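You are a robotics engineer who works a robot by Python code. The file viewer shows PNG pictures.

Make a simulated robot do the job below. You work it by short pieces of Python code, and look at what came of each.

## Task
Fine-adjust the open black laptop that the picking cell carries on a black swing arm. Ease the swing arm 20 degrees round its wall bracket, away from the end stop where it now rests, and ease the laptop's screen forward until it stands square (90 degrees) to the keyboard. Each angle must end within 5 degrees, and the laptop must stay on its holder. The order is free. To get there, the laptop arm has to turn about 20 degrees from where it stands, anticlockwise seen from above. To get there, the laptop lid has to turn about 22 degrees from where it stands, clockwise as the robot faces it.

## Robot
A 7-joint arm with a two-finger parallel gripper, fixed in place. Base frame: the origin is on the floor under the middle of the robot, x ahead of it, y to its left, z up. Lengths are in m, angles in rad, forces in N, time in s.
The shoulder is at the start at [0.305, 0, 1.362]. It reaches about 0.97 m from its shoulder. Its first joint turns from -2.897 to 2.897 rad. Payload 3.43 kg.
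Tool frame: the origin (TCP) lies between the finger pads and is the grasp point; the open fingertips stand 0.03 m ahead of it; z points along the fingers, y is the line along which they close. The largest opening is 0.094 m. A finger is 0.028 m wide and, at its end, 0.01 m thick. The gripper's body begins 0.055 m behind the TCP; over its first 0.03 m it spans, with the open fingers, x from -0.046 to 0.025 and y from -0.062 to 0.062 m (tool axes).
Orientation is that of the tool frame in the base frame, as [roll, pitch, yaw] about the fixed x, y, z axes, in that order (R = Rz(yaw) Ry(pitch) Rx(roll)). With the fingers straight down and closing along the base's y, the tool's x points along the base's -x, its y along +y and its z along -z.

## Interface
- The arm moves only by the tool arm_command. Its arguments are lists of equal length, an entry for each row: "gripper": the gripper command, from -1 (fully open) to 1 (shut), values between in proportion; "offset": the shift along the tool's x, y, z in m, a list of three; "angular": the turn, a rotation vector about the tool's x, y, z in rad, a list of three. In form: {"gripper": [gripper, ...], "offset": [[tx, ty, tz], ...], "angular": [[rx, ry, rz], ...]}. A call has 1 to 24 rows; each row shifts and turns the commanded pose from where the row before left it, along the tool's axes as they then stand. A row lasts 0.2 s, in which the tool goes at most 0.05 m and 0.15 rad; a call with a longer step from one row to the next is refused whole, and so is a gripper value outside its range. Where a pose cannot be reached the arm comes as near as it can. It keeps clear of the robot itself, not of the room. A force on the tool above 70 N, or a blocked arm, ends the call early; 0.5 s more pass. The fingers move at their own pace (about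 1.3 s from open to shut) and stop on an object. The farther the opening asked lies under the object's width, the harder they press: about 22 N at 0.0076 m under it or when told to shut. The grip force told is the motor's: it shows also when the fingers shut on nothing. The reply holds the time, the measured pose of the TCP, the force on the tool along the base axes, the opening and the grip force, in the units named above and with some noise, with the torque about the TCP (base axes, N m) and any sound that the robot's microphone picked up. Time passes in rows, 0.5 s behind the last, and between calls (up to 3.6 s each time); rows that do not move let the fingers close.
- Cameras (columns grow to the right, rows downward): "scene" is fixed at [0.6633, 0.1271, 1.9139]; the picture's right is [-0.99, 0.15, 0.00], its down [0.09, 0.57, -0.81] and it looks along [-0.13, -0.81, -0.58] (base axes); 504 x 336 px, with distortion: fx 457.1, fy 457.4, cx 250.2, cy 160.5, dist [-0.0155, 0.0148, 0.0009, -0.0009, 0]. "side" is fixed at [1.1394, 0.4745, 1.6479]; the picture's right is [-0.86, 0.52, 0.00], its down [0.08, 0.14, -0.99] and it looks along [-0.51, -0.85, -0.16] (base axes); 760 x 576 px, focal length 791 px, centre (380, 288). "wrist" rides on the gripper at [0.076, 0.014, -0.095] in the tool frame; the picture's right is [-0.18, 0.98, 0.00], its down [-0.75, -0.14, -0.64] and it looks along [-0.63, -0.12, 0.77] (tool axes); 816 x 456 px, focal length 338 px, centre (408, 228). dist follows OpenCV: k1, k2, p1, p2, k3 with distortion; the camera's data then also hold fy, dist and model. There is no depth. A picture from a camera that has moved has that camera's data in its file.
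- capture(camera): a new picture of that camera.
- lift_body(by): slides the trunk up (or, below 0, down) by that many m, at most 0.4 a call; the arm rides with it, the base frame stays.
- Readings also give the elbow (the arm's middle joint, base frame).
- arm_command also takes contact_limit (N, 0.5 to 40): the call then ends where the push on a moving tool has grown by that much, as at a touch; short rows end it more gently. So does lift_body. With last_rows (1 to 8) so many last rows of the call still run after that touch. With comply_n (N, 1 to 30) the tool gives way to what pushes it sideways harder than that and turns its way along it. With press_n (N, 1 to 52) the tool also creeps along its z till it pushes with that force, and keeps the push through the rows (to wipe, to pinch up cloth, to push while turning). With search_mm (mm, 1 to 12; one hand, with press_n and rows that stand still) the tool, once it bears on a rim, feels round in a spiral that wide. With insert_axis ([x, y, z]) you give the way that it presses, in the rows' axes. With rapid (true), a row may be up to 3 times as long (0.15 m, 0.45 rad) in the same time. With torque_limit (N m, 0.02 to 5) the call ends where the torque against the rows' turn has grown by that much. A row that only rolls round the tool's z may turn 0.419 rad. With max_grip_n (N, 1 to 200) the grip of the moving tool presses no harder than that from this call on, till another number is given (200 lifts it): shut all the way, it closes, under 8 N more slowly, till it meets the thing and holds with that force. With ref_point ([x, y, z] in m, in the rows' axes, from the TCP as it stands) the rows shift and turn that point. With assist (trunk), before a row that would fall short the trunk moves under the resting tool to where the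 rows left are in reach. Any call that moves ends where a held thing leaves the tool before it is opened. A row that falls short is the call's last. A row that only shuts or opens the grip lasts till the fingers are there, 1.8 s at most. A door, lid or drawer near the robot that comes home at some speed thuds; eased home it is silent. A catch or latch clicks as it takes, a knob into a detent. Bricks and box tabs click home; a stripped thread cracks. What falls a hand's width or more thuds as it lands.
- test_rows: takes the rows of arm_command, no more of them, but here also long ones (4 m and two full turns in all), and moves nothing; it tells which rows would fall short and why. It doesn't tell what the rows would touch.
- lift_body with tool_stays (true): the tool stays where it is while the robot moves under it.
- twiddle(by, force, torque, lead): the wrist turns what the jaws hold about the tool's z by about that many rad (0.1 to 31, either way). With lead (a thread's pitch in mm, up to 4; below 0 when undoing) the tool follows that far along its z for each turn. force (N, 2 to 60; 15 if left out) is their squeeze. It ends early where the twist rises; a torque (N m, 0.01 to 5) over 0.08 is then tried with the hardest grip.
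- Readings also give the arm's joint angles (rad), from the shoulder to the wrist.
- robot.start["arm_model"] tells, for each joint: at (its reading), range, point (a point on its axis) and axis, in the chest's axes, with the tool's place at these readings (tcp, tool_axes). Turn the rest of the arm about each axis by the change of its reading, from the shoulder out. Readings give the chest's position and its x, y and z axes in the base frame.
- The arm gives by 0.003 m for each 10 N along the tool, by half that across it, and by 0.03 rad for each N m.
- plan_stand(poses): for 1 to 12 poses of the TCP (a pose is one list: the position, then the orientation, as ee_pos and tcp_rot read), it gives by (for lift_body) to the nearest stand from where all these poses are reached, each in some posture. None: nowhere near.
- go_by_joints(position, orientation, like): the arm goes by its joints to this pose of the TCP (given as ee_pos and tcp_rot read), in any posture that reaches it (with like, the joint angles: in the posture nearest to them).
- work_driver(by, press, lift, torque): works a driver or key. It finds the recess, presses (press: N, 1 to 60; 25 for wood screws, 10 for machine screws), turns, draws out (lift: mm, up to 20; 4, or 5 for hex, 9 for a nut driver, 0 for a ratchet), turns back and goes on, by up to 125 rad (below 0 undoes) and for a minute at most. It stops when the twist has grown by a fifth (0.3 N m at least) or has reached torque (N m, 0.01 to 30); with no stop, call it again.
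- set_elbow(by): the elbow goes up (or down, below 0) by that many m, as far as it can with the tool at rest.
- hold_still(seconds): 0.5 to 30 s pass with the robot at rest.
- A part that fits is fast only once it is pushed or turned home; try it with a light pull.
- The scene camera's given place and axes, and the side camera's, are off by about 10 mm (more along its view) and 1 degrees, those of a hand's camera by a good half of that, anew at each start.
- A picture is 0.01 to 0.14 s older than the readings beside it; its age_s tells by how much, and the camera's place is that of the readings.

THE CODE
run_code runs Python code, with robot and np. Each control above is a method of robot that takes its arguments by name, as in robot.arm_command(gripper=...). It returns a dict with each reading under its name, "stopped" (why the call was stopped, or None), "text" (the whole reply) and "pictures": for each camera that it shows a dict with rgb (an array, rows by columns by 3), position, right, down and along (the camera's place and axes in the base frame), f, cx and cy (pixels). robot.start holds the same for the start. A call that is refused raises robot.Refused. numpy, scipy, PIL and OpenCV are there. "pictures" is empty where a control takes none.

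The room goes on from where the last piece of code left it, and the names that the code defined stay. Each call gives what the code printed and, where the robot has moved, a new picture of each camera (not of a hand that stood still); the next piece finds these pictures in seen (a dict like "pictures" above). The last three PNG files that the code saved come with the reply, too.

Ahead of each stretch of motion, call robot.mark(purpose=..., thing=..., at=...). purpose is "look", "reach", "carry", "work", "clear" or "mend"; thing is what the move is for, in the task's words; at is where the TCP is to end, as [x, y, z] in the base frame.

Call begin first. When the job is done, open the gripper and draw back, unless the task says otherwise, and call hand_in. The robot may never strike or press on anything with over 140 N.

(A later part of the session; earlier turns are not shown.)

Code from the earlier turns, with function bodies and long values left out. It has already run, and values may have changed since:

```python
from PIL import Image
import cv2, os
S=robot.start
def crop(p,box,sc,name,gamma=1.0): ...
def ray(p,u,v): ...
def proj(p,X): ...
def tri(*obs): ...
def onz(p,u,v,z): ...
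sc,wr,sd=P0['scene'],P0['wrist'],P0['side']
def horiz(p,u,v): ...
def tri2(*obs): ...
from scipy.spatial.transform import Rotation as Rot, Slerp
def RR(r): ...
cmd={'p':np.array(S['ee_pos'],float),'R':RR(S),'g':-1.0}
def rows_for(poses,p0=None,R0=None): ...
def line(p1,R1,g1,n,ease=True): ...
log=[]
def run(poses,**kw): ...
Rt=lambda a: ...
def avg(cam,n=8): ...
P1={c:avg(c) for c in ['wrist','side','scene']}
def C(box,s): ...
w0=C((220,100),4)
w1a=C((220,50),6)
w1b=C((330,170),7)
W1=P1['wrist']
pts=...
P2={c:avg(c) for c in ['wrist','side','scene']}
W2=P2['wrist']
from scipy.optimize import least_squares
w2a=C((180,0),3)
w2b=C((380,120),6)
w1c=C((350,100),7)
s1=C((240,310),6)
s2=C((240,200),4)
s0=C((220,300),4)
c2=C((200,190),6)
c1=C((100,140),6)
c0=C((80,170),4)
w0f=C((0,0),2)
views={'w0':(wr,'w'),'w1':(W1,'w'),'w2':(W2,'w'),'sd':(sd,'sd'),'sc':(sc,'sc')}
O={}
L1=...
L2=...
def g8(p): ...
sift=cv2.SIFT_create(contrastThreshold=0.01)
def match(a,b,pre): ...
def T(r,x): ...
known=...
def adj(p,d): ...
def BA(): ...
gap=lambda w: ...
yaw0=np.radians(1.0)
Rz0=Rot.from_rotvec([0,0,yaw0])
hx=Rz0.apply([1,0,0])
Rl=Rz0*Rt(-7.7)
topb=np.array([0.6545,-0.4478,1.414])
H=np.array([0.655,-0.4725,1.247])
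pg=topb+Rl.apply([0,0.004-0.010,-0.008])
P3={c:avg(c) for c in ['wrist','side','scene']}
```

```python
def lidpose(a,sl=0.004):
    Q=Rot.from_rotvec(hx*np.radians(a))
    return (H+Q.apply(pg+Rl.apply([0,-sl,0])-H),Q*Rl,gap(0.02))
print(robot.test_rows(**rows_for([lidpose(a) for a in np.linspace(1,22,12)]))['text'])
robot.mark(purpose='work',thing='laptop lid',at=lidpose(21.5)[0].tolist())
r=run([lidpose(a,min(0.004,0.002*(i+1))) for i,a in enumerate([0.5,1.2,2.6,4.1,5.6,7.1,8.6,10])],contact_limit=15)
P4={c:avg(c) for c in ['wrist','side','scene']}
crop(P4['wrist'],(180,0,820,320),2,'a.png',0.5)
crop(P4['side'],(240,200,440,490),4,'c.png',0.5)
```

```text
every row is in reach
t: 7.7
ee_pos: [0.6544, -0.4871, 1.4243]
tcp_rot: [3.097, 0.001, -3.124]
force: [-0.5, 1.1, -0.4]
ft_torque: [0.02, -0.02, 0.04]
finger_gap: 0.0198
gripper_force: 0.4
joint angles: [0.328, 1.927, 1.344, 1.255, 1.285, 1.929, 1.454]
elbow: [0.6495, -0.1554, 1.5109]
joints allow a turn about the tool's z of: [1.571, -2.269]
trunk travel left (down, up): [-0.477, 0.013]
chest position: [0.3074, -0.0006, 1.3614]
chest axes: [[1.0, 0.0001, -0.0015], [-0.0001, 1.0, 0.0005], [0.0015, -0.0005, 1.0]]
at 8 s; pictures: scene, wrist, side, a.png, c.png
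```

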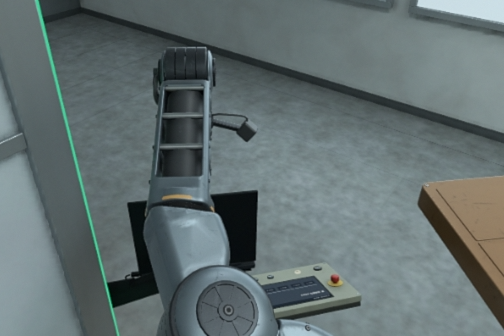

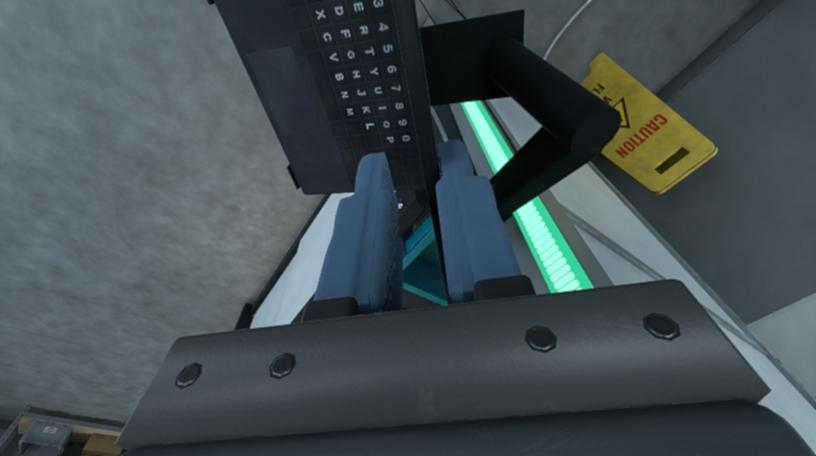

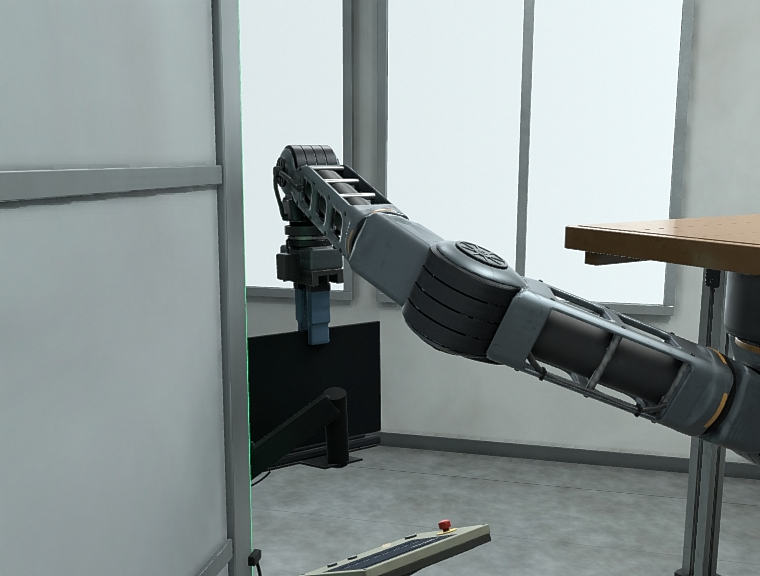

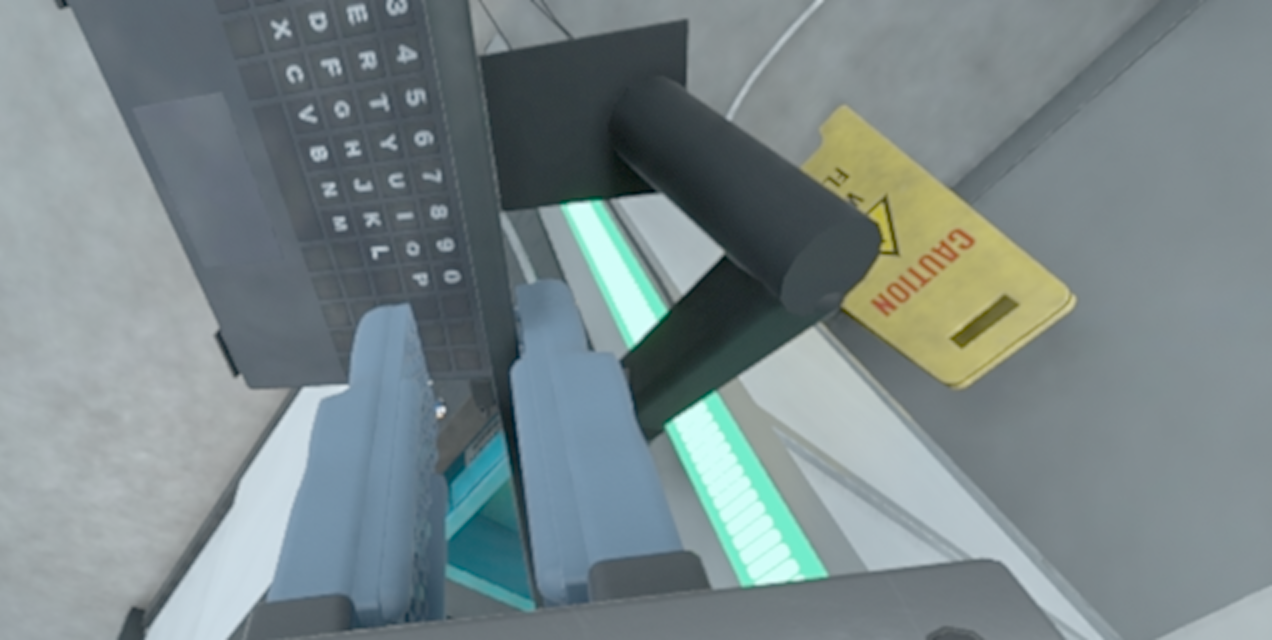

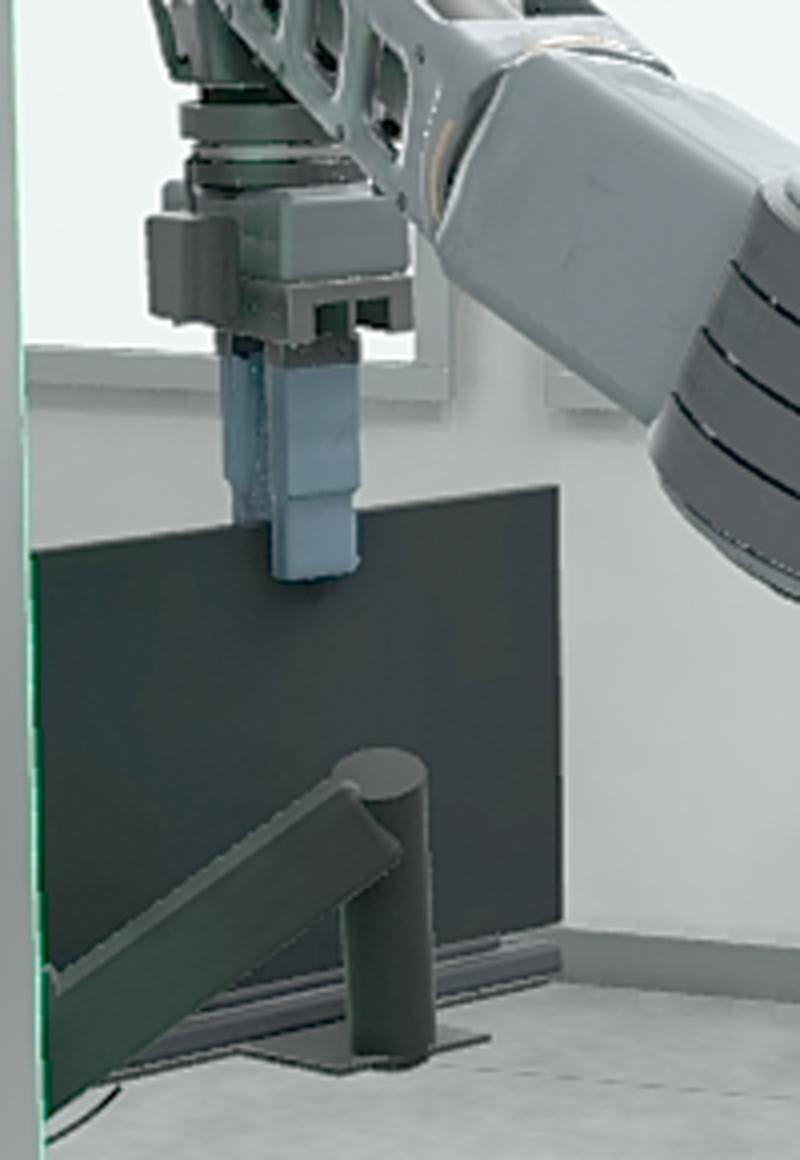

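```python
views['w3']=(P3['wrist'],'w');views['w4']=(P4['wrist'],'w')
w4a=C((180,0),2)
L3=dict(X=(436,41),C=(455,106),F=(504,98),V=(474,164),G=(520,159),B=(490,221),H=(535,216),N=(505,273),J=(550,270),M=(521,323),K=(564,321),L=(575,368),D=(486,32),platecorner=(1031,42),posttop=(1149,461),pad=(362,127))
L4=dict(X=(281,29),C=(295,73),F=(331,67),V=(307,114),G=(342,110),B=(319,153),H=(353,149),N=(330,189),J=(363,185),M=(340,223),K=(372,220),L=(380,253),D=(319,22),platecorner=(688,19),posttop=(832,265),pad=(220,93))
for k in L3: O[k].update(w3=w2a(*L3[k]),w4=w4a(*L4[k]))
O['P']=dict(w2=w2a(631,345),w3=w2a(632,412),w4=w4a(421,279))
O['R']=dict(w2=w2a(558,55),w3=w2a(554,90),w4=w4a(368,60))
O['lip2a']=dict(w2=w2a(388,404),w3=w2a(359,463),w4=w4a(214,333))
O['lip2b']=dict(w2=w2a(412,462),w3=w2a(386,526),w4=w4a(234,377))
O['lipfar'].update(w4=w4a(59,8))
cs,X,D=BA()
print('table',tri((cs['sc'],423,184),(cs['sd'],566,227)))
def lidang(obs):
    f=lambda a:np.concatenate([proj(cs[v],H+Rot.from_rotvec(hx*np.radians(a[0])).apply(X[k]-H))[0]-u for v,k,u in obs])
    s=least_squares(f,[10.]);return s.x,s.fun
print(lidang([('sd','lidtop back',s2(559,486))]),lidang([('sc','lidtop back',(257.5,190.5)),('sc','lidtop far',(127.5,203))]))
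```

```text
[[-0.0034 -0.0016  0.0018 -0.0055  0.0092  0.0067]
 [ 0.0038 -0.007  -0.0091 -0.0052  0.0118 -0.0004]
 [ 0.0006  0.0028  0.0178  0.0039  0.0099 -0.0092]] 
 [[0.0026 0.0018 0.0015 0.0036 0.0038 0.0049]
 [0.0055 0.0071 0.0081 0.0066 0.005  0.0043]
 [0.0029 0.0036 0.0056 0.0053 0.0042 0.006 ]] 58.917351267480974
lidtop back [ 0.5479 -0.4497  1.4116] [0.0016 0.0025 0.0015] [0.4, 0.4, 0.1, 0.2]
A [ 0.5768 -0.5215  1.2319] [0.0024 0.0032 0.0044] [0.2, 0.1]
Q [ 0.5771 -0.5067  1.2348] [0.0024 0.0031 0.0044] [0.2, 0.1]
S [ 0.591  -0.5201  1.234 ] [0.0025 0.0032 0.0045] [0.0, 0.0]
D [ 0.6063 -0.5206  1.2324] [0.0019 0.0027 0.0023] [0.2, 0.3, 0.1, 0.1]
F [ 0.6206 -0.5204  1.2322] [0.0019 0.0027 0.0024] [0.4, 0.5, 0.3, 0.2, 0.2]
frontcorner [ 0.5523 -0.6144  1.2017] [0.0024 0.0039 0.0049] [0.2, 0.2]
lipfar [ 0.588  -0.6203  1.202 ] [0.002  0.003  0.0028] [0.4, 0.6, 0.1]
lipnear [ 0.5604 -0.6185  1.2072] [0.0024 0.004  0.0049] [0.0, 0.0]
posttop [ 0.6725 -0.3856  1.3492] [0.0017 0.0025 0.0016] [1.4, 0.3, 0.8, 0.1, 0.9, 0.6, 0.9]
rearcorner [ 0.5488 -0.4693  1.237 ] [0.0022 0.0029 0.004 ] [0.2, 0.2]
X [ 0.6065 -0.5351  1.2285] [0.002  0.0028 0.0027] [0.1, 0.3, 0.1, 0.1]
C [ 0.6211 -0.5349  1.228 ] [0.002  0.0028 0.0028] [0.2, 0.3, 0.3, 0.4]
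V [ 0.6352 -0.5345  1.2283] [0.002  0.0028 0.0029] [0.2, 0.0, 0.2, 0.3]
G [ 0.6352 -0.5205  1.2316] [0.002  0.0027 0.0028] [0.1, 0.2, 0.2, 0.3]
B [ 0.6497 -0.5343  1.2285] [0.002  0.0028 0.0029] [0.1, 0.1, 0.2, 0.1]
H [ 0.6496 -0.5202  1.2315] [0.002  0.0028 0.0029] [0.2, 0.1, 0.2, 0.3]
N [ 0.6641 -0.5342  1.2282] [0.0021 0.0028 0.0031] [0.3, 0.1, 0.1, 0.2]
J [ 0.6639 -0.5197  1.232 ] [0.0021 0.0028 0.0029] [0.1, 0.1, 0.1, 0.0]
M [ 0.6792 -0.534   1.2272] [0.0022 0.0028 0.0032] [0.3, 0.2, 0.2, 0.2]
K [ 0.6787 -0.5196  1.2318] [0.0021 0.0028 0.0031] [0.2, 0.1, 0.2, 0.1]
L [ 0.6929 -0.5196  1.2325] [0.0022 0.0028 0.0031] [0.2, 0.2, 0.3, 0.3]
platecorner [ 0.6257 -0.3942  1.2469] [0.0018 0.0026 0.002 ] [0.8, 0.1, 0.4, 0.1, 0.7, 0.5]
screw [ 0.8542 -0.437   1.2667] [0.0072 0.0029 0.0074] [0.0, 0.0]
br1 [ 0.8755 -0.4482  1.2701] [0.0087 0.003  0.0083] [0.1, 0.1]
br2 [ 0.8421 -0.4203  1.2759] [0.0065 0.0028 0.0067] [0.1, 0.1]
lidtop far [ 0.7613 -0.4461  1.4141] [0.0024 0.0026 0.0021] [0.2, 0.5]
lidbot near [ 0.5495 -0.4715  1.2498] [0.002  0.0033 0.0024] [0.3, 0.4]
lidbot far [ 0.7599 -0.467   1.2468] [0.0028 0.0028 0.0038] [0.7, 0.8, 0.8]
btn1 [ 0.5043 -0.7135  0.9058] [0.0027 0.0052 0.0056] [0.3, 0.3, 0.2, 0.2]
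btn2 [ 0.4597 -0.7167  0.9068] [0.0027 0.0054 0.0057] [0.0, 0.1, 0.1]
btn3 [ 0.38   -0.7214  0.9077] [0.0036 0.0067 0.0065] [0.2, 0.1]
btn4 [ 0.3208 -0.7269  0.9075] [0.0038 0.007  0.0068] [0.0, 0.0]
pancorner [ 0.5595 -0.7384  0.8888] [0.0029 0.0056 0.0067] [0.2, 0.2, 0.1]
pad [ 0.6242 -0.5678  1.2155] [0.002  0.0029 0.0031] [0.4, 0.5, 0.1, 0.4]
sensor [ 0.7992 -0.3583  1.1699] [0.0025 0.003  0.0028] [0.0, 0.0]
P [ 0.7075 -0.5045  1.2349] [0.0024 0.0028 0.0036] [0.3, 0.1, 0.2]
R [ 0.6203 -0.5063  1.2355] [0.002  0.0027 0.0033] [0.2, 0.2, 0.0]
lip2a [ 0.7306 -0.6171  1.2036] [0.0031 0.0036 0.0051] [0.3, 0.1, 0.2]
lip2b [ 0.7572 -0.6166  1.2042] [0.0034 0.0036 0.0051] [0.1, 0.1, 0.1]
[array([-0.8975, -0.1143]), array([0.5956, 0.0147]), array([-0.2956, -0.7652]), array([-0.1897, -1.0275]), array([ 1.0195, -0.0467])]
table (array([ 0.3776, -0.2836,  1.5591]), [0.0018, 0.0018])
(array([9.3199]), array([-0.0484,  0.1584])) (array([9.6291]), array([-0.5087,  0.4438,  0.1065, -0.256 ]))
at 8 s; pictures: none, as the robot has not moved
```

```python
r=run([lidpose(a) for a in [11.4,12.9,14.4,15.9,17.4,18.9,20.3,21.5,22.2]],contact_limit=15)
P5={c:avg(c) for c in ['wrist','side','scene']}
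crop(P5['wrist'],(180,0,820,320),2,'a.png',0.5)
crop(P5['scene'],(100,140,320,310),6,'b.png',0.5)
crop(P5['side'],(240,310,400,490),6,'c.png',0.5)
```

```text
t: 10.0
ee_pos: [0.6537, -0.525, 1.418]
tcp_rot: [2.889, 0.002, -3.124]
force: [0.4, 1.7, 0.8]
ft_torque: [0.02, -0.03, 0.03]
finger_gap: 0.02
gripper_force: 0.2
joint angles: [0.578, 2.03, 1.7, 0.897, 1.152, 2.009, 1.644]
elbow: [0.5859, -0.2307, 1.5347]
joints allow a turn about the tool's z of: [1.222, -1.396]
trunk travel left (down, up): [-0.477, 0.013]
chest position: [0.308, -0.0006, 1.3604]
chest axes: [[1.0, 0.0, -0.0015], [0.0, 1.0, 0.0007], [0.0015, -0.0007, 1.0]]
at 10 s; pictures: scene, wrist, side, a.png, b.png, c.png
```

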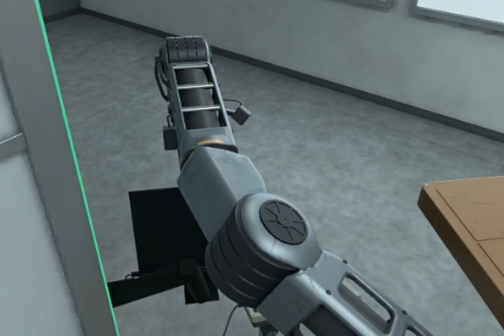

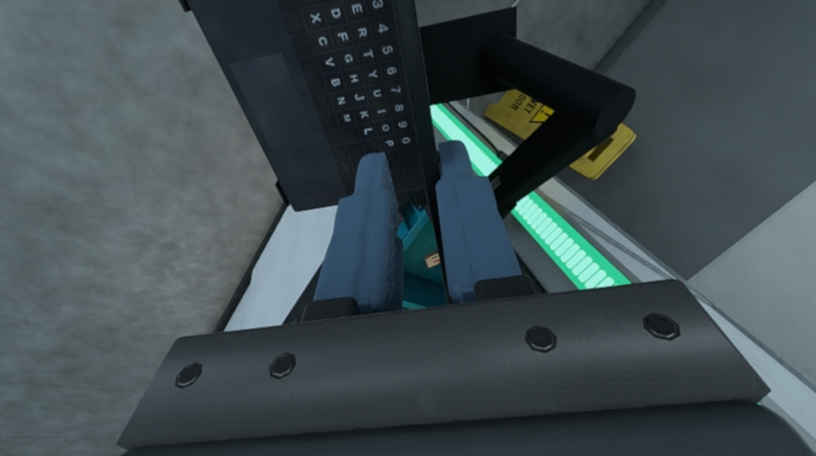

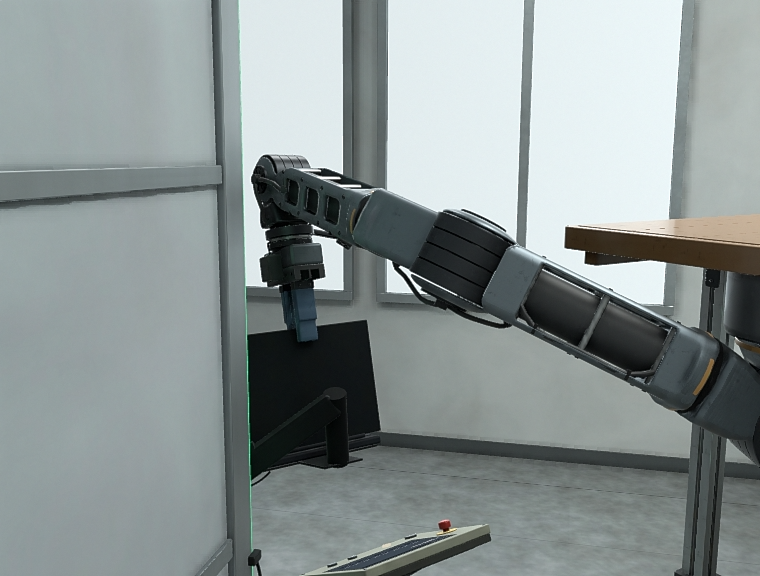

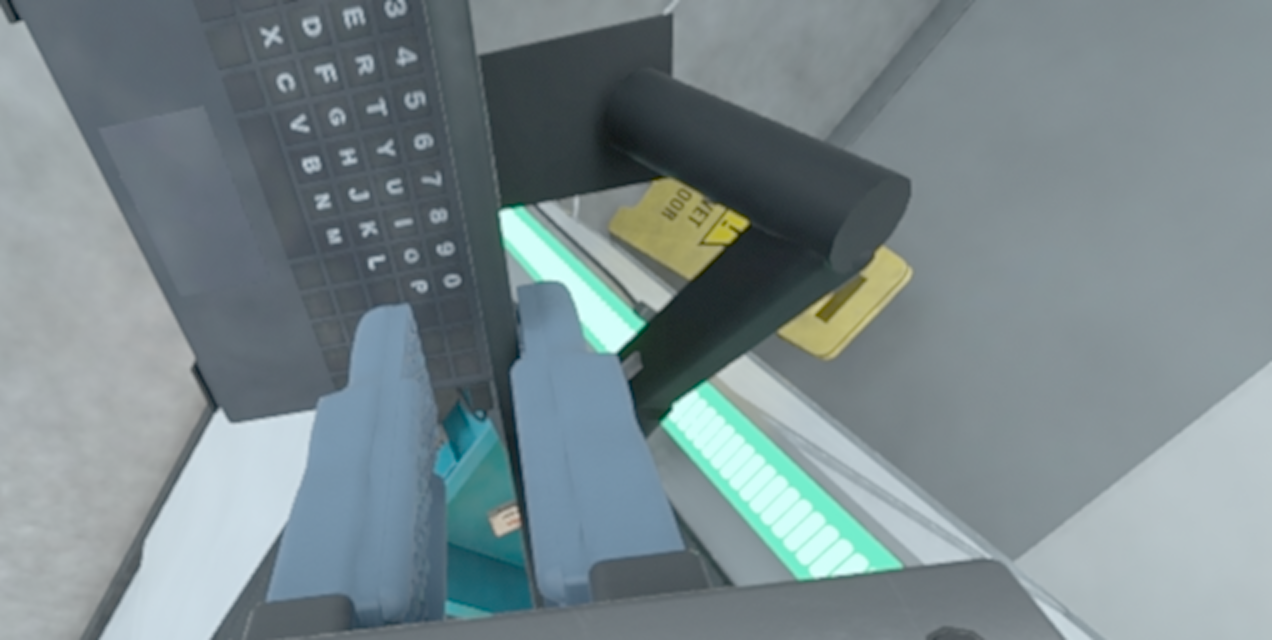

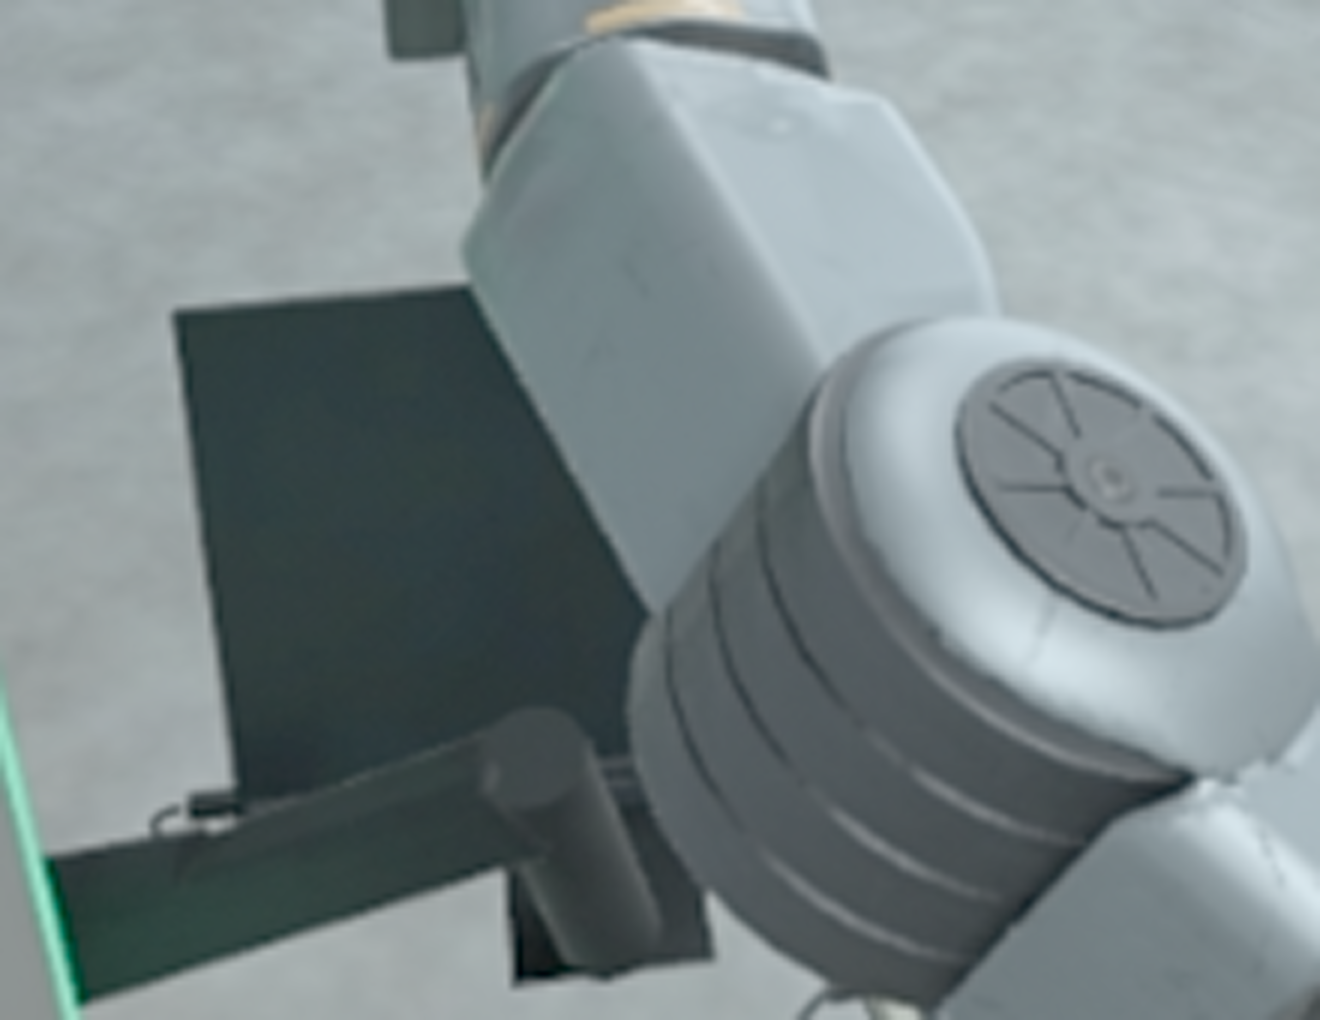

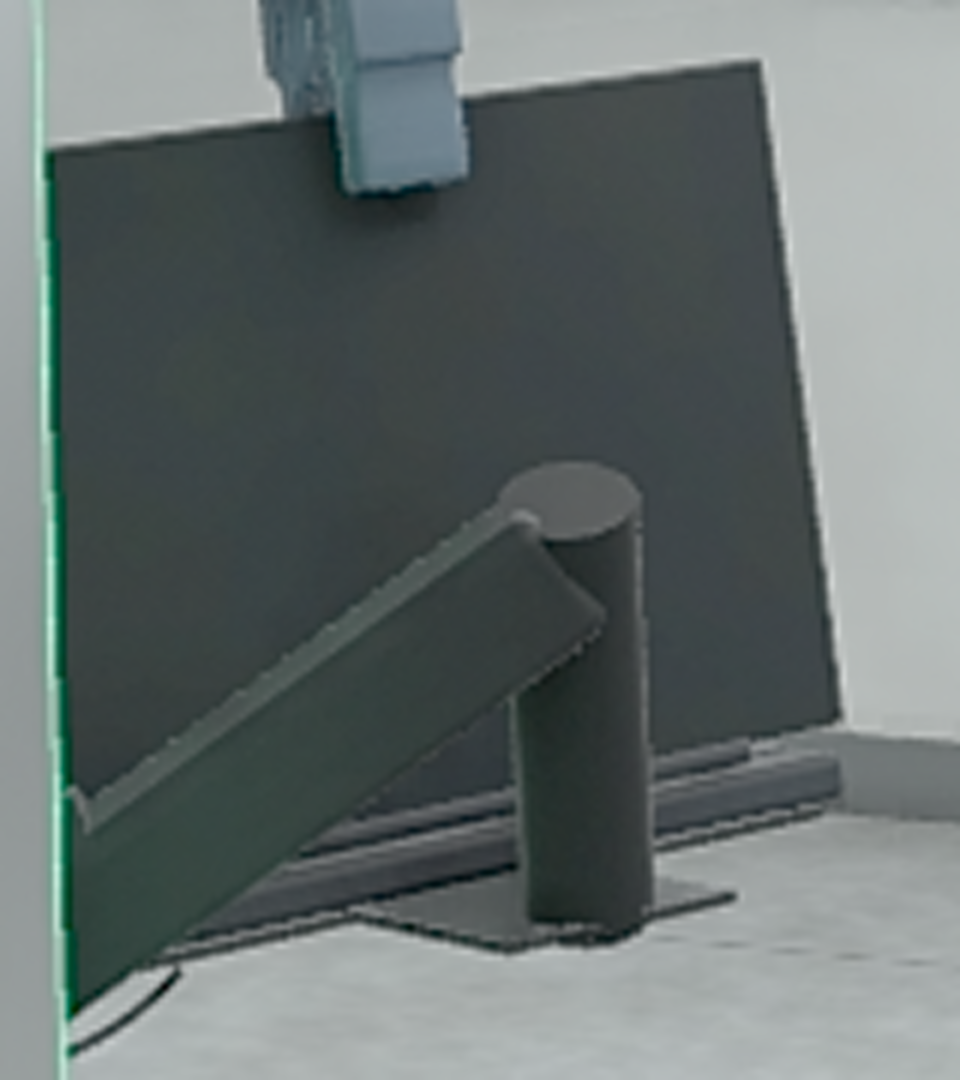

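```python
print(lidang([('sd','lidtop back',s1(762,62))]),lidang([('sc','lidtop far',c1(173,316))]))
W5=adj(P5['wrist'],D[0])
for k,u in dict(X=(271,37),C=(285,82),L=(376,263),P=(419,287),platecorner=(671,14),posttop=(870,222),pad=(204,107)).items(): print(k,proj(W5,X[k])[0]-w4a(*u))
print('lower link far end',tri((cs['w1'],*w1b(592,693)),(cs['w2'],*w2b(478,648))))
print('lower link far end',tri((cs['w0'],*w0(742,835)),(cs['w2'],*w2b(478,648))))
print('joint',tri((cs['w1'],*w1b(725,540)),(cs['w2'],*w2b(655,425)),(cs['sd'],*s1(78,790))))
print('plate far',tri((cs['sd'],*s1(510,948)),(cs['sc'],*c1(514,985))),'plate near',tri((cs['sd'],*s1(737,895)),(cs['sc'],*c1(715,958))))
print('post foot',tri((cs['sd'],*s1(590,900)),(cs['w3'],*w2a(965,190)),(W5,*w4a(645,110))))
print('arm top near',tri((cs['sd'],*s1(522,515)),(cs['w3'],*w2a(1160,508))))
for z in [1.27,1.28,1.29]:
    print(z,[onz(cs['w2'],*w2b(*u),z)[:2] for u in [(430,600),(478,648),(525,632),(655,425),(530,385)]])
crop(P2['wrist'],(440,150,510,260),10,'a.png',0.4)
def ce(p,box,s,name,lo=0,hi=70):
    im=(p['rgb'][box[1]:box[3],box[0]:box[2]].astype(np.float32)-lo)/(hi-lo)
    im=cv2.resize(np.clip(im,0,1),None,fx=s,fy=s,interpolation=cv2.INTER_CUBIC)
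    Image.fromarray((np.clip(im,0,1)*255).astype(np.uint8)).save(name)
ce(P2['wrist'],(430,140,510,260),9,'a.png');ce(P1['wrist'],(390,190,470,300),9,'b.png');ce(P5['scene'],(100,240,230,320),9,'c.png')
```

```text
(array([21.5889]), array([-0.0037, -0.0384])) (array([20.4659]), array([0.2796, 0.0422]))
X [0.2996 2.1242]
C [0.4018 2.5602]
L [0.3609 1.1376]
P [-0.1392  1.0613]
platecorner [-0.8253  1.4712]
posttop [-2.7744  2.8078]
pad [-1.4875  2.353 ]
lower link far end (array([ 0.8605, -0.4484,  1.2424]), [0.0013, 0.0013])
lower link far end (array([ 0.8491, -0.4461,  1.256 ]), [0.0002, 0.0002])
joint (array([ 0.7729, -0.4112,  1.2928]), [0.0028, 0.0014, 0.0042])
plate far (array([ 0.6837, -0.3941,  1.2471]), [0.0002, 0.0002]) plate near (array([ 0.6258, -0.3948,  1.2471]), [0.0005, 0.0005])
post foot (array([ 0.6548, -0.4069,  1.2483]), [0.0016, 0.0019, 0.0024])
arm top near (array([ 0.6843, -0.3827,  1.3484]), [0.0012, 0.0012])
1.27 [array([ 0.8241, -0.4527]), array([ 0.8369, -0.4447]), array([ 0.8335, -0.4355]), array([ 0.7877, -0.4098]), array([ 0.7772, -0.4306])]
1.28 [array([ 0.8158, -0.4515]), array([ 0.8281, -0.4438]), array([ 0.8249, -0.4349]), array([ 0.7806, -0.4101]), array([ 0.7705, -0.4301])]
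1.29 [array([ 0.8074, -0.4503]), array([ 0.8194, -0.4429]), array([ 0.8162, -0.4343]), array([ 0.7735, -0.4104]), array([ 0.7637, -0.4297])]
at 10 s; pictures: a.png, b.png, c.png
```

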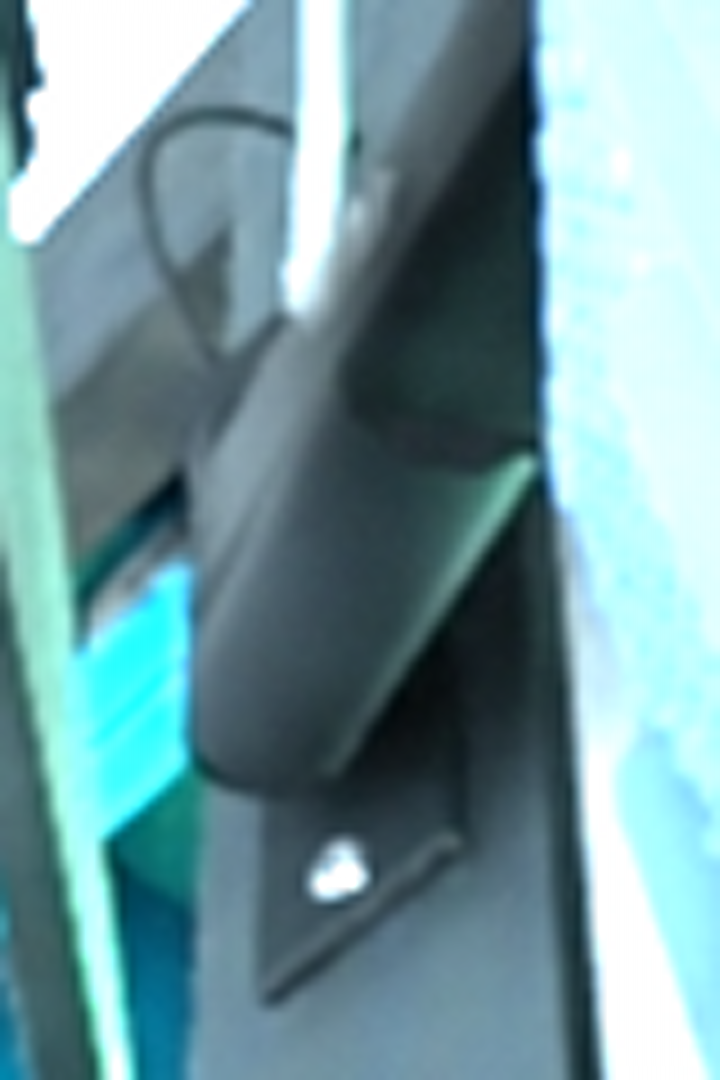

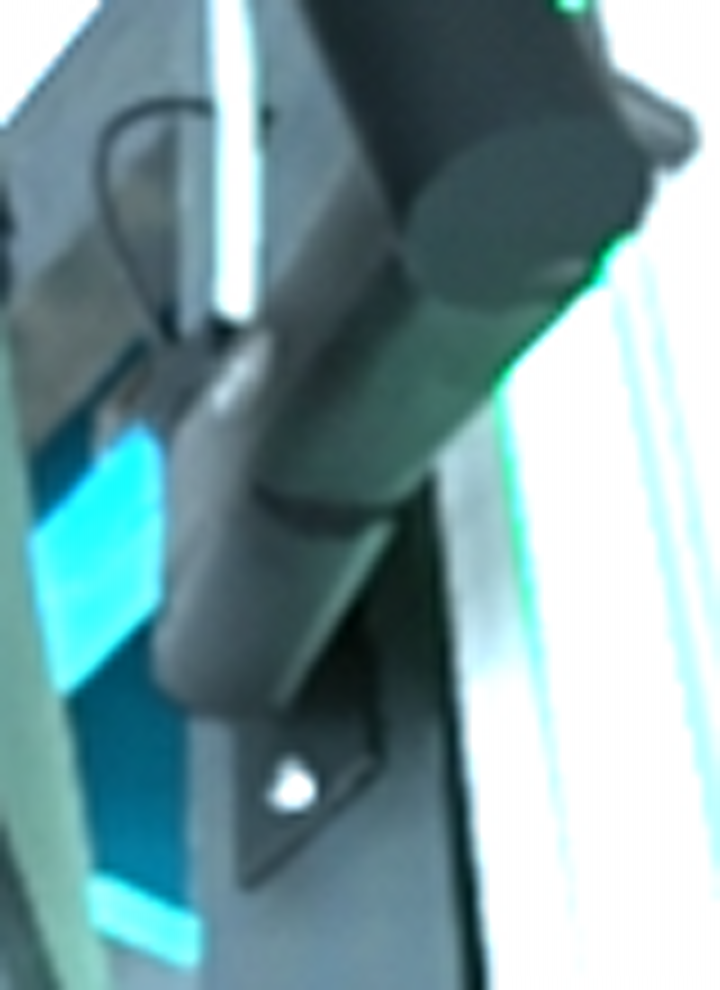

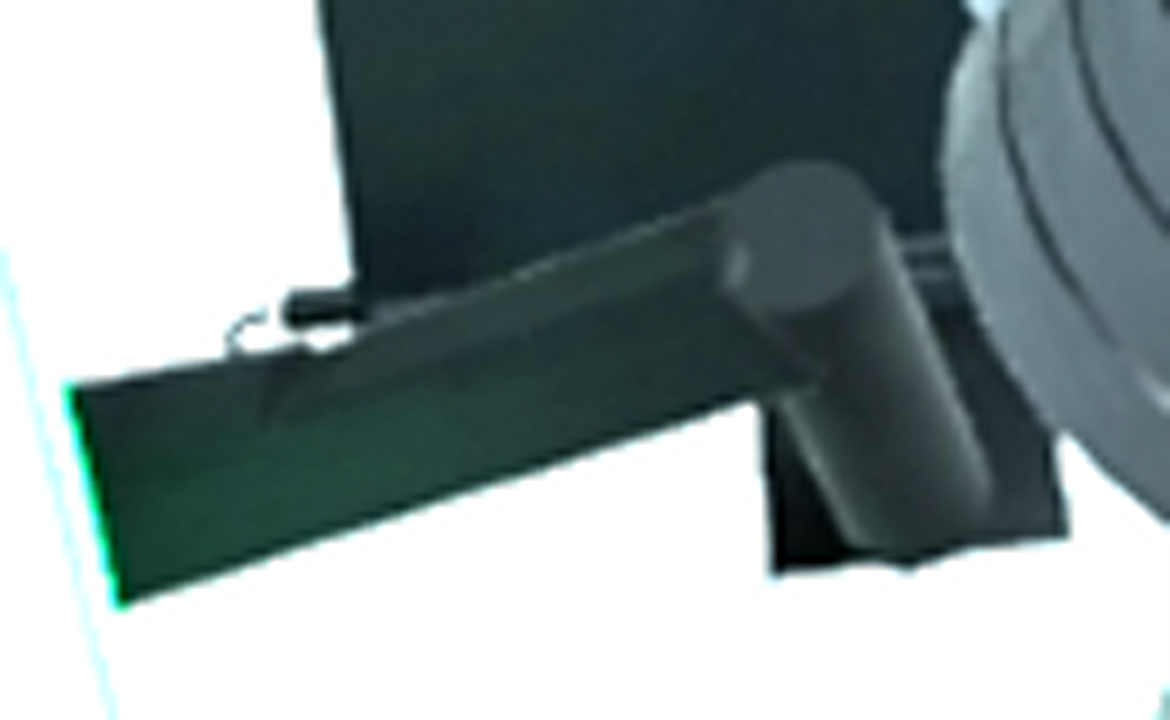

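```python
from scipy.interpolate import PchipInterpolator, CubicSpline
piv=np.array([0.845,-0.447,0]);ptop=X['posttop'].copy()
Ryt=lambda yaw,t: Rot.from_rotvec([0,0,np.radians(yaw)])*Rt(t)
Rp=Ryt(-19.3,-14)
tip0=cmd['p']+cmd['R'].apply([0,0,0.03]);up=cmd['R'].apply([0,0,-1]);nn=cmd['R'].apply([0,1,0])
pre=ptop+Rp.apply([0,-0.002,-0.014])
def tp(tip,yaw,t,w):
    R=Ryt(yaw,t);return (np.array(tip)-R.apply([0,0,0.03]),R,gap(w))
off=[tp(tip0+0.005*up+0.003*nn,1,13.3,.02),tp(tip0+0.017*up+0.006*nn,1,10.5,.02),tp(tip0+0.032*up+0.009*nn,1,7,.02)]
over=[tp([0.657,-0.501,1.429],-1,3,.024),tp([0.661,-0.476,1.430],-4,-1,.03),tp([0.666,-0.448,1.424],-8,-5,.036),tp([0.671,-0.421,1.412],-12,-8.5,.042),tp([0.674,-0.400,1.396],-15.5,-11.5,.047),tp([0.6745,-0.387,1.378],-18,-13.3,.052),tp(pre,-19.3,-14,.052)]
print(tip0,pre,[o[0] for o in off])
t=robot.test_rows(**rows_for(off+over))['text'];print(t)
if t.startswith('every'):
    robot.mark(purpose='reach',thing='swing arm',at=(ptop+Rp.apply([0,-0.004,-0.002])).tolist())
    r=run(off+over)
    P6={c:avg(c) for c in ['wrist','side','scene']}
    crop(P6['wrist'],(0,0,816,456),2,'a.png',0.5)
    crop(P6['side'],(240,280,420,490),5,'c.png',0.5)
```

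```text
[ 0.6557 -0.5169  1.3872] [ 0.673  -0.3842  1.3633] [array([ 0.6558, -0.5221,  1.4219]), array([ 0.6558, -0.5208,  1.4346]), array([ 0.6558, -0.5198,  1.4502])]
every row is in reach
t: 12.9
ee_pos: [0.6738, -0.3777, 1.3953]
tcp_rot: [-2.899, 0.002, 2.805]
force: [0.6, -0.4, -0.4]
ft_torque: [-0.03, -0.01, -0.01]
finger_gap: 0.0516
gripper_force: 0.1
joint angles: [-0.14, 1.888, 1.271, 1.717, 1.15, 1.569, 1.799]
elbow: [0.6872, 0.0169, 1.5011]
joints allow a turn about the tool's z of: [1.222, -1.396]
trunk travel left (down, up): [-0.477, 0.013]
chest position: [0.307, 0.0008, 1.3606]
chest axes: [[1.0, 0.0001, -0.0016], [-0.0001, 1.0, 0.0002], [0.0016, -0.0002, 1.0]]
at 13 s; pictures: scene, wrist, side, a.png, c.png
```

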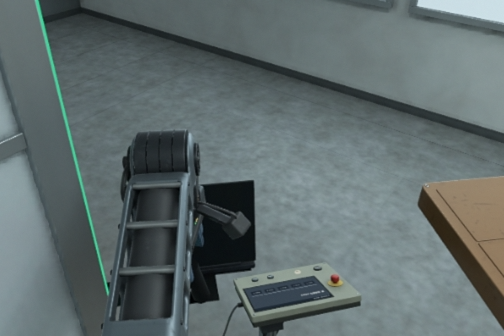

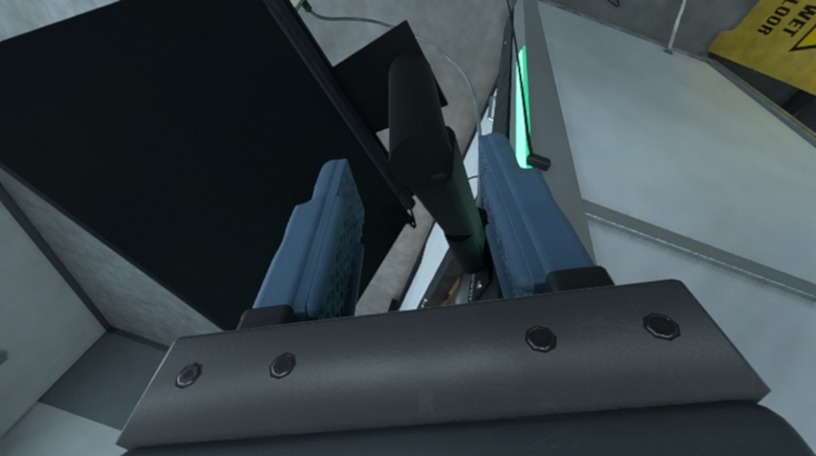

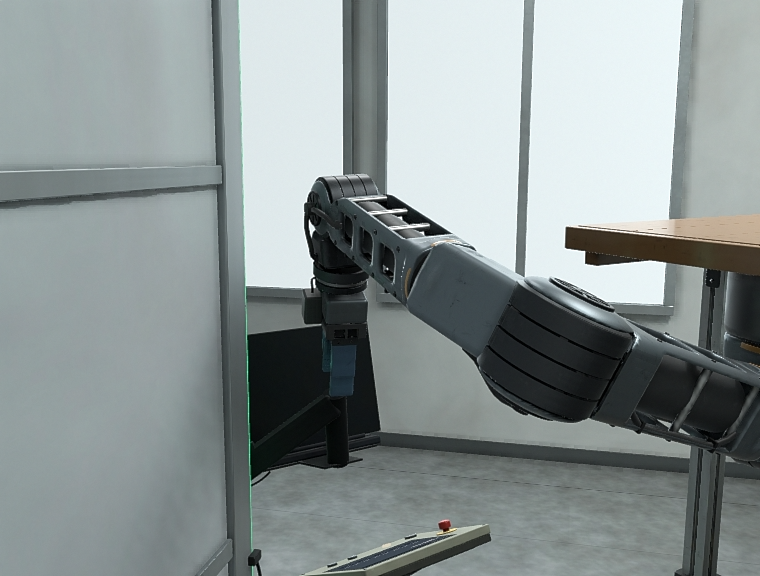

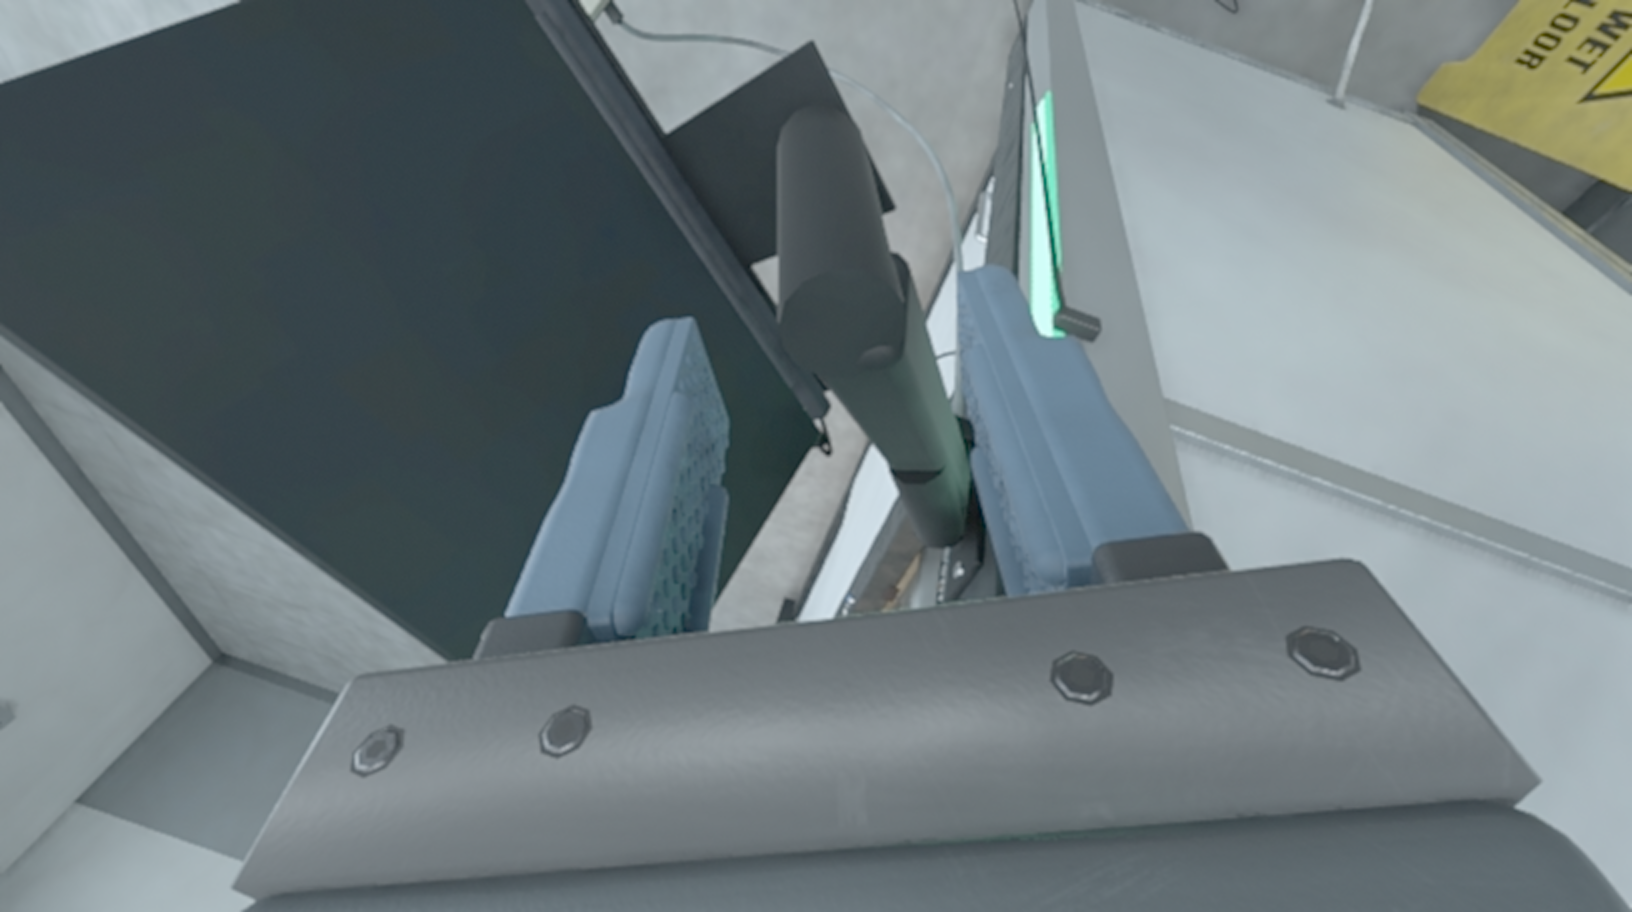

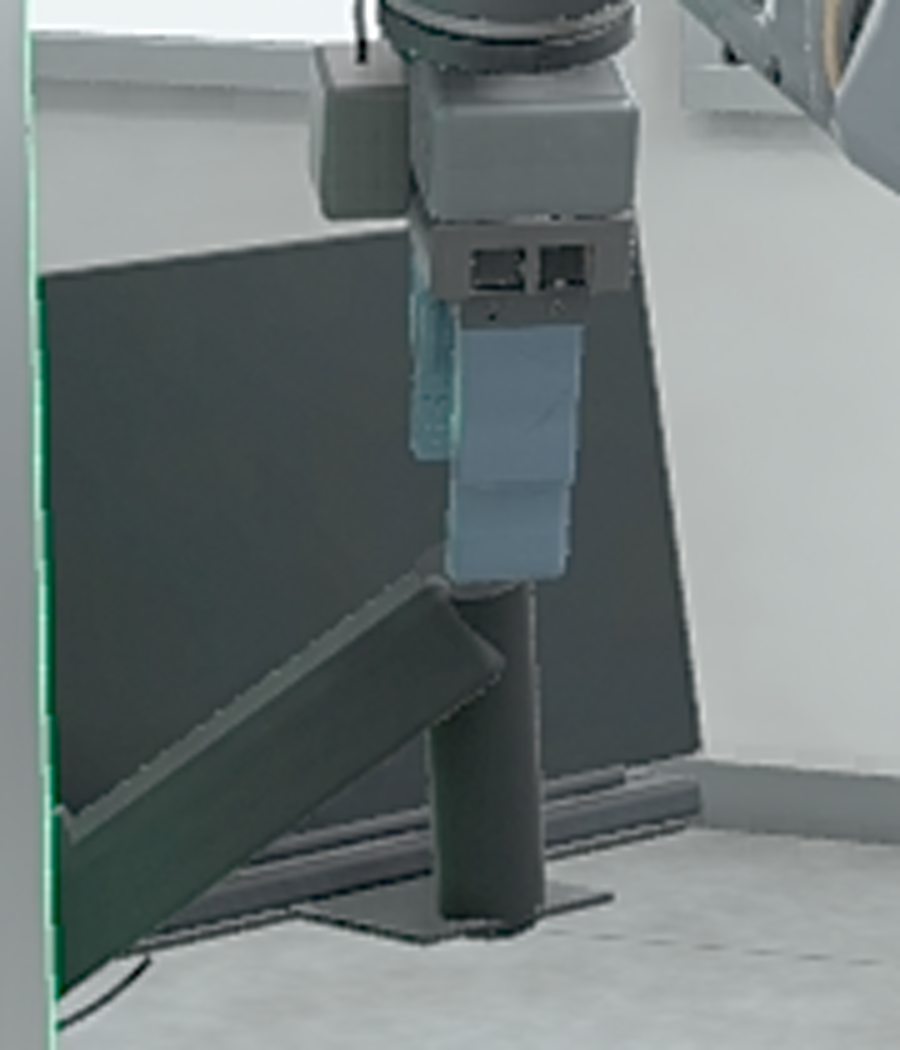

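```python
W6=adj(P6['wrist'],D[0])
print(proj(W6,X['posttop'])[0]-w0f(842,324),proj(W6,X['platecorner'])[0]-w0f(812,41),proj(W6,X['screw'])[0]-w0f(959,571))
print('screw',tri((W6,*w0f(959,571)),(cs['w1'],*O['screw']['w1']),(cs['w2'],*O['screw']['w2'])))
print('end',tri((W6,*w0f(945,547)),(cs['w2'],*w2b(490,648))))
pa=ptop+Rp.apply([0,-0.002,-0.007])
def armpose(a,sl=0.006,w=0.052):
    Q=Rot.from_rotvec([0,0,np.radians(a)])
    return (piv+Q.apply(pa+Rp.apply([0,-sl,0])-piv),Q*Rp,gap(w))
print(robot.test_rows(**rows_for([armpose(a) for a in np.linspace(0,21,8)]))['text'])
r=run(line(pa,Rp,gap(0.052),5),contact_limit=8)
if not r['stopped']:
    robot.mark(purpose='work',thing='swing arm',at=armpose(20)[0].tolist())
    r=run([armpose(a,min(0.006,0.003*(i+1))) for i,a in enumerate([0.2,0.7,2.1,3.5,4.9,6.3,7.7,9.2,10.6,12])],contact_limit=25)
P7={c:avg(c) for c in ['wrist','side','scene']}
crop(P7['wrist'],(0,0,816,456),2,'a.png',0.5)
crop(P7['scene'],(100,140,320,310),6,'b.png',0.5)
crop(P7['side'],(240,280,420,490),5,'c.png',0.5)
```

```text
[2.1133 1.0836] [ 1.9184 -1.2522] [0.691  0.2825]
screw (array([ 0.8529, -0.437 ,  1.2677]), [0.0003, 0.0001, 0.0003])
end (array([ 0.8498, -0.444 ,  1.2542]), [0.001, 0.001])
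every row is in reach
t: 14.8
ee_pos: [0.6711, -0.3868, 1.3587]
tcp_rot: [-2.899, 0.002, 2.807]
force: [-0.2, -0.5, -0.8]
ft_torque: [-0.05, 0.01, 0.01]
finger_gap: 0.0516
gripper_force: 0.1
joint angles: [-0.129, 1.847, 1.318, 1.759, 1.201, 1.52, 1.777]
elbow: [0.6929, 0.0132, 1.4813]
joints allow a turn about the tool's z of: [1.222, -1.745]
trunk travel left (down, up): [-0.477, 0.013]
chest position: [0.307, 0.0008, 1.3606]
chest axes: [[1.0, 0.0, -0.0016], [0.0, 1.0, 0.0002], [0.0016, -0.0002, 1.0]]
t: 17.3
ee_pos: [0.662, -0.4277, 1.3587]
tcp_rot: [-2.905, -0.002, 3.013]
force: [-1.5, 4.1, -0.8]
ft_torque: [0.16, -0.01, -0.07]
finger_gap: 0.0529
gripper_force: 3.1
joint angles: [-0.03, 1.892, 1.374, 1.703, 1.23, 1.48, 1.539]
elbow: [0.6851, -0.0266, 1.4944]
joints allow a turn about the tool's z of: [1.396, -1.571]
trunk travel left (down, up): [-0.477, 0.013]
chest position: [0.307, 0.001, 1.3606]
chest axes: [[1.0, 0.0, -0.0016], [0.0, 1.0, 0.0], [0.0016, 0.0, 1.0]]
at 17 s; pictures: scene, wrist, side, a.png, b.png, c.png
```

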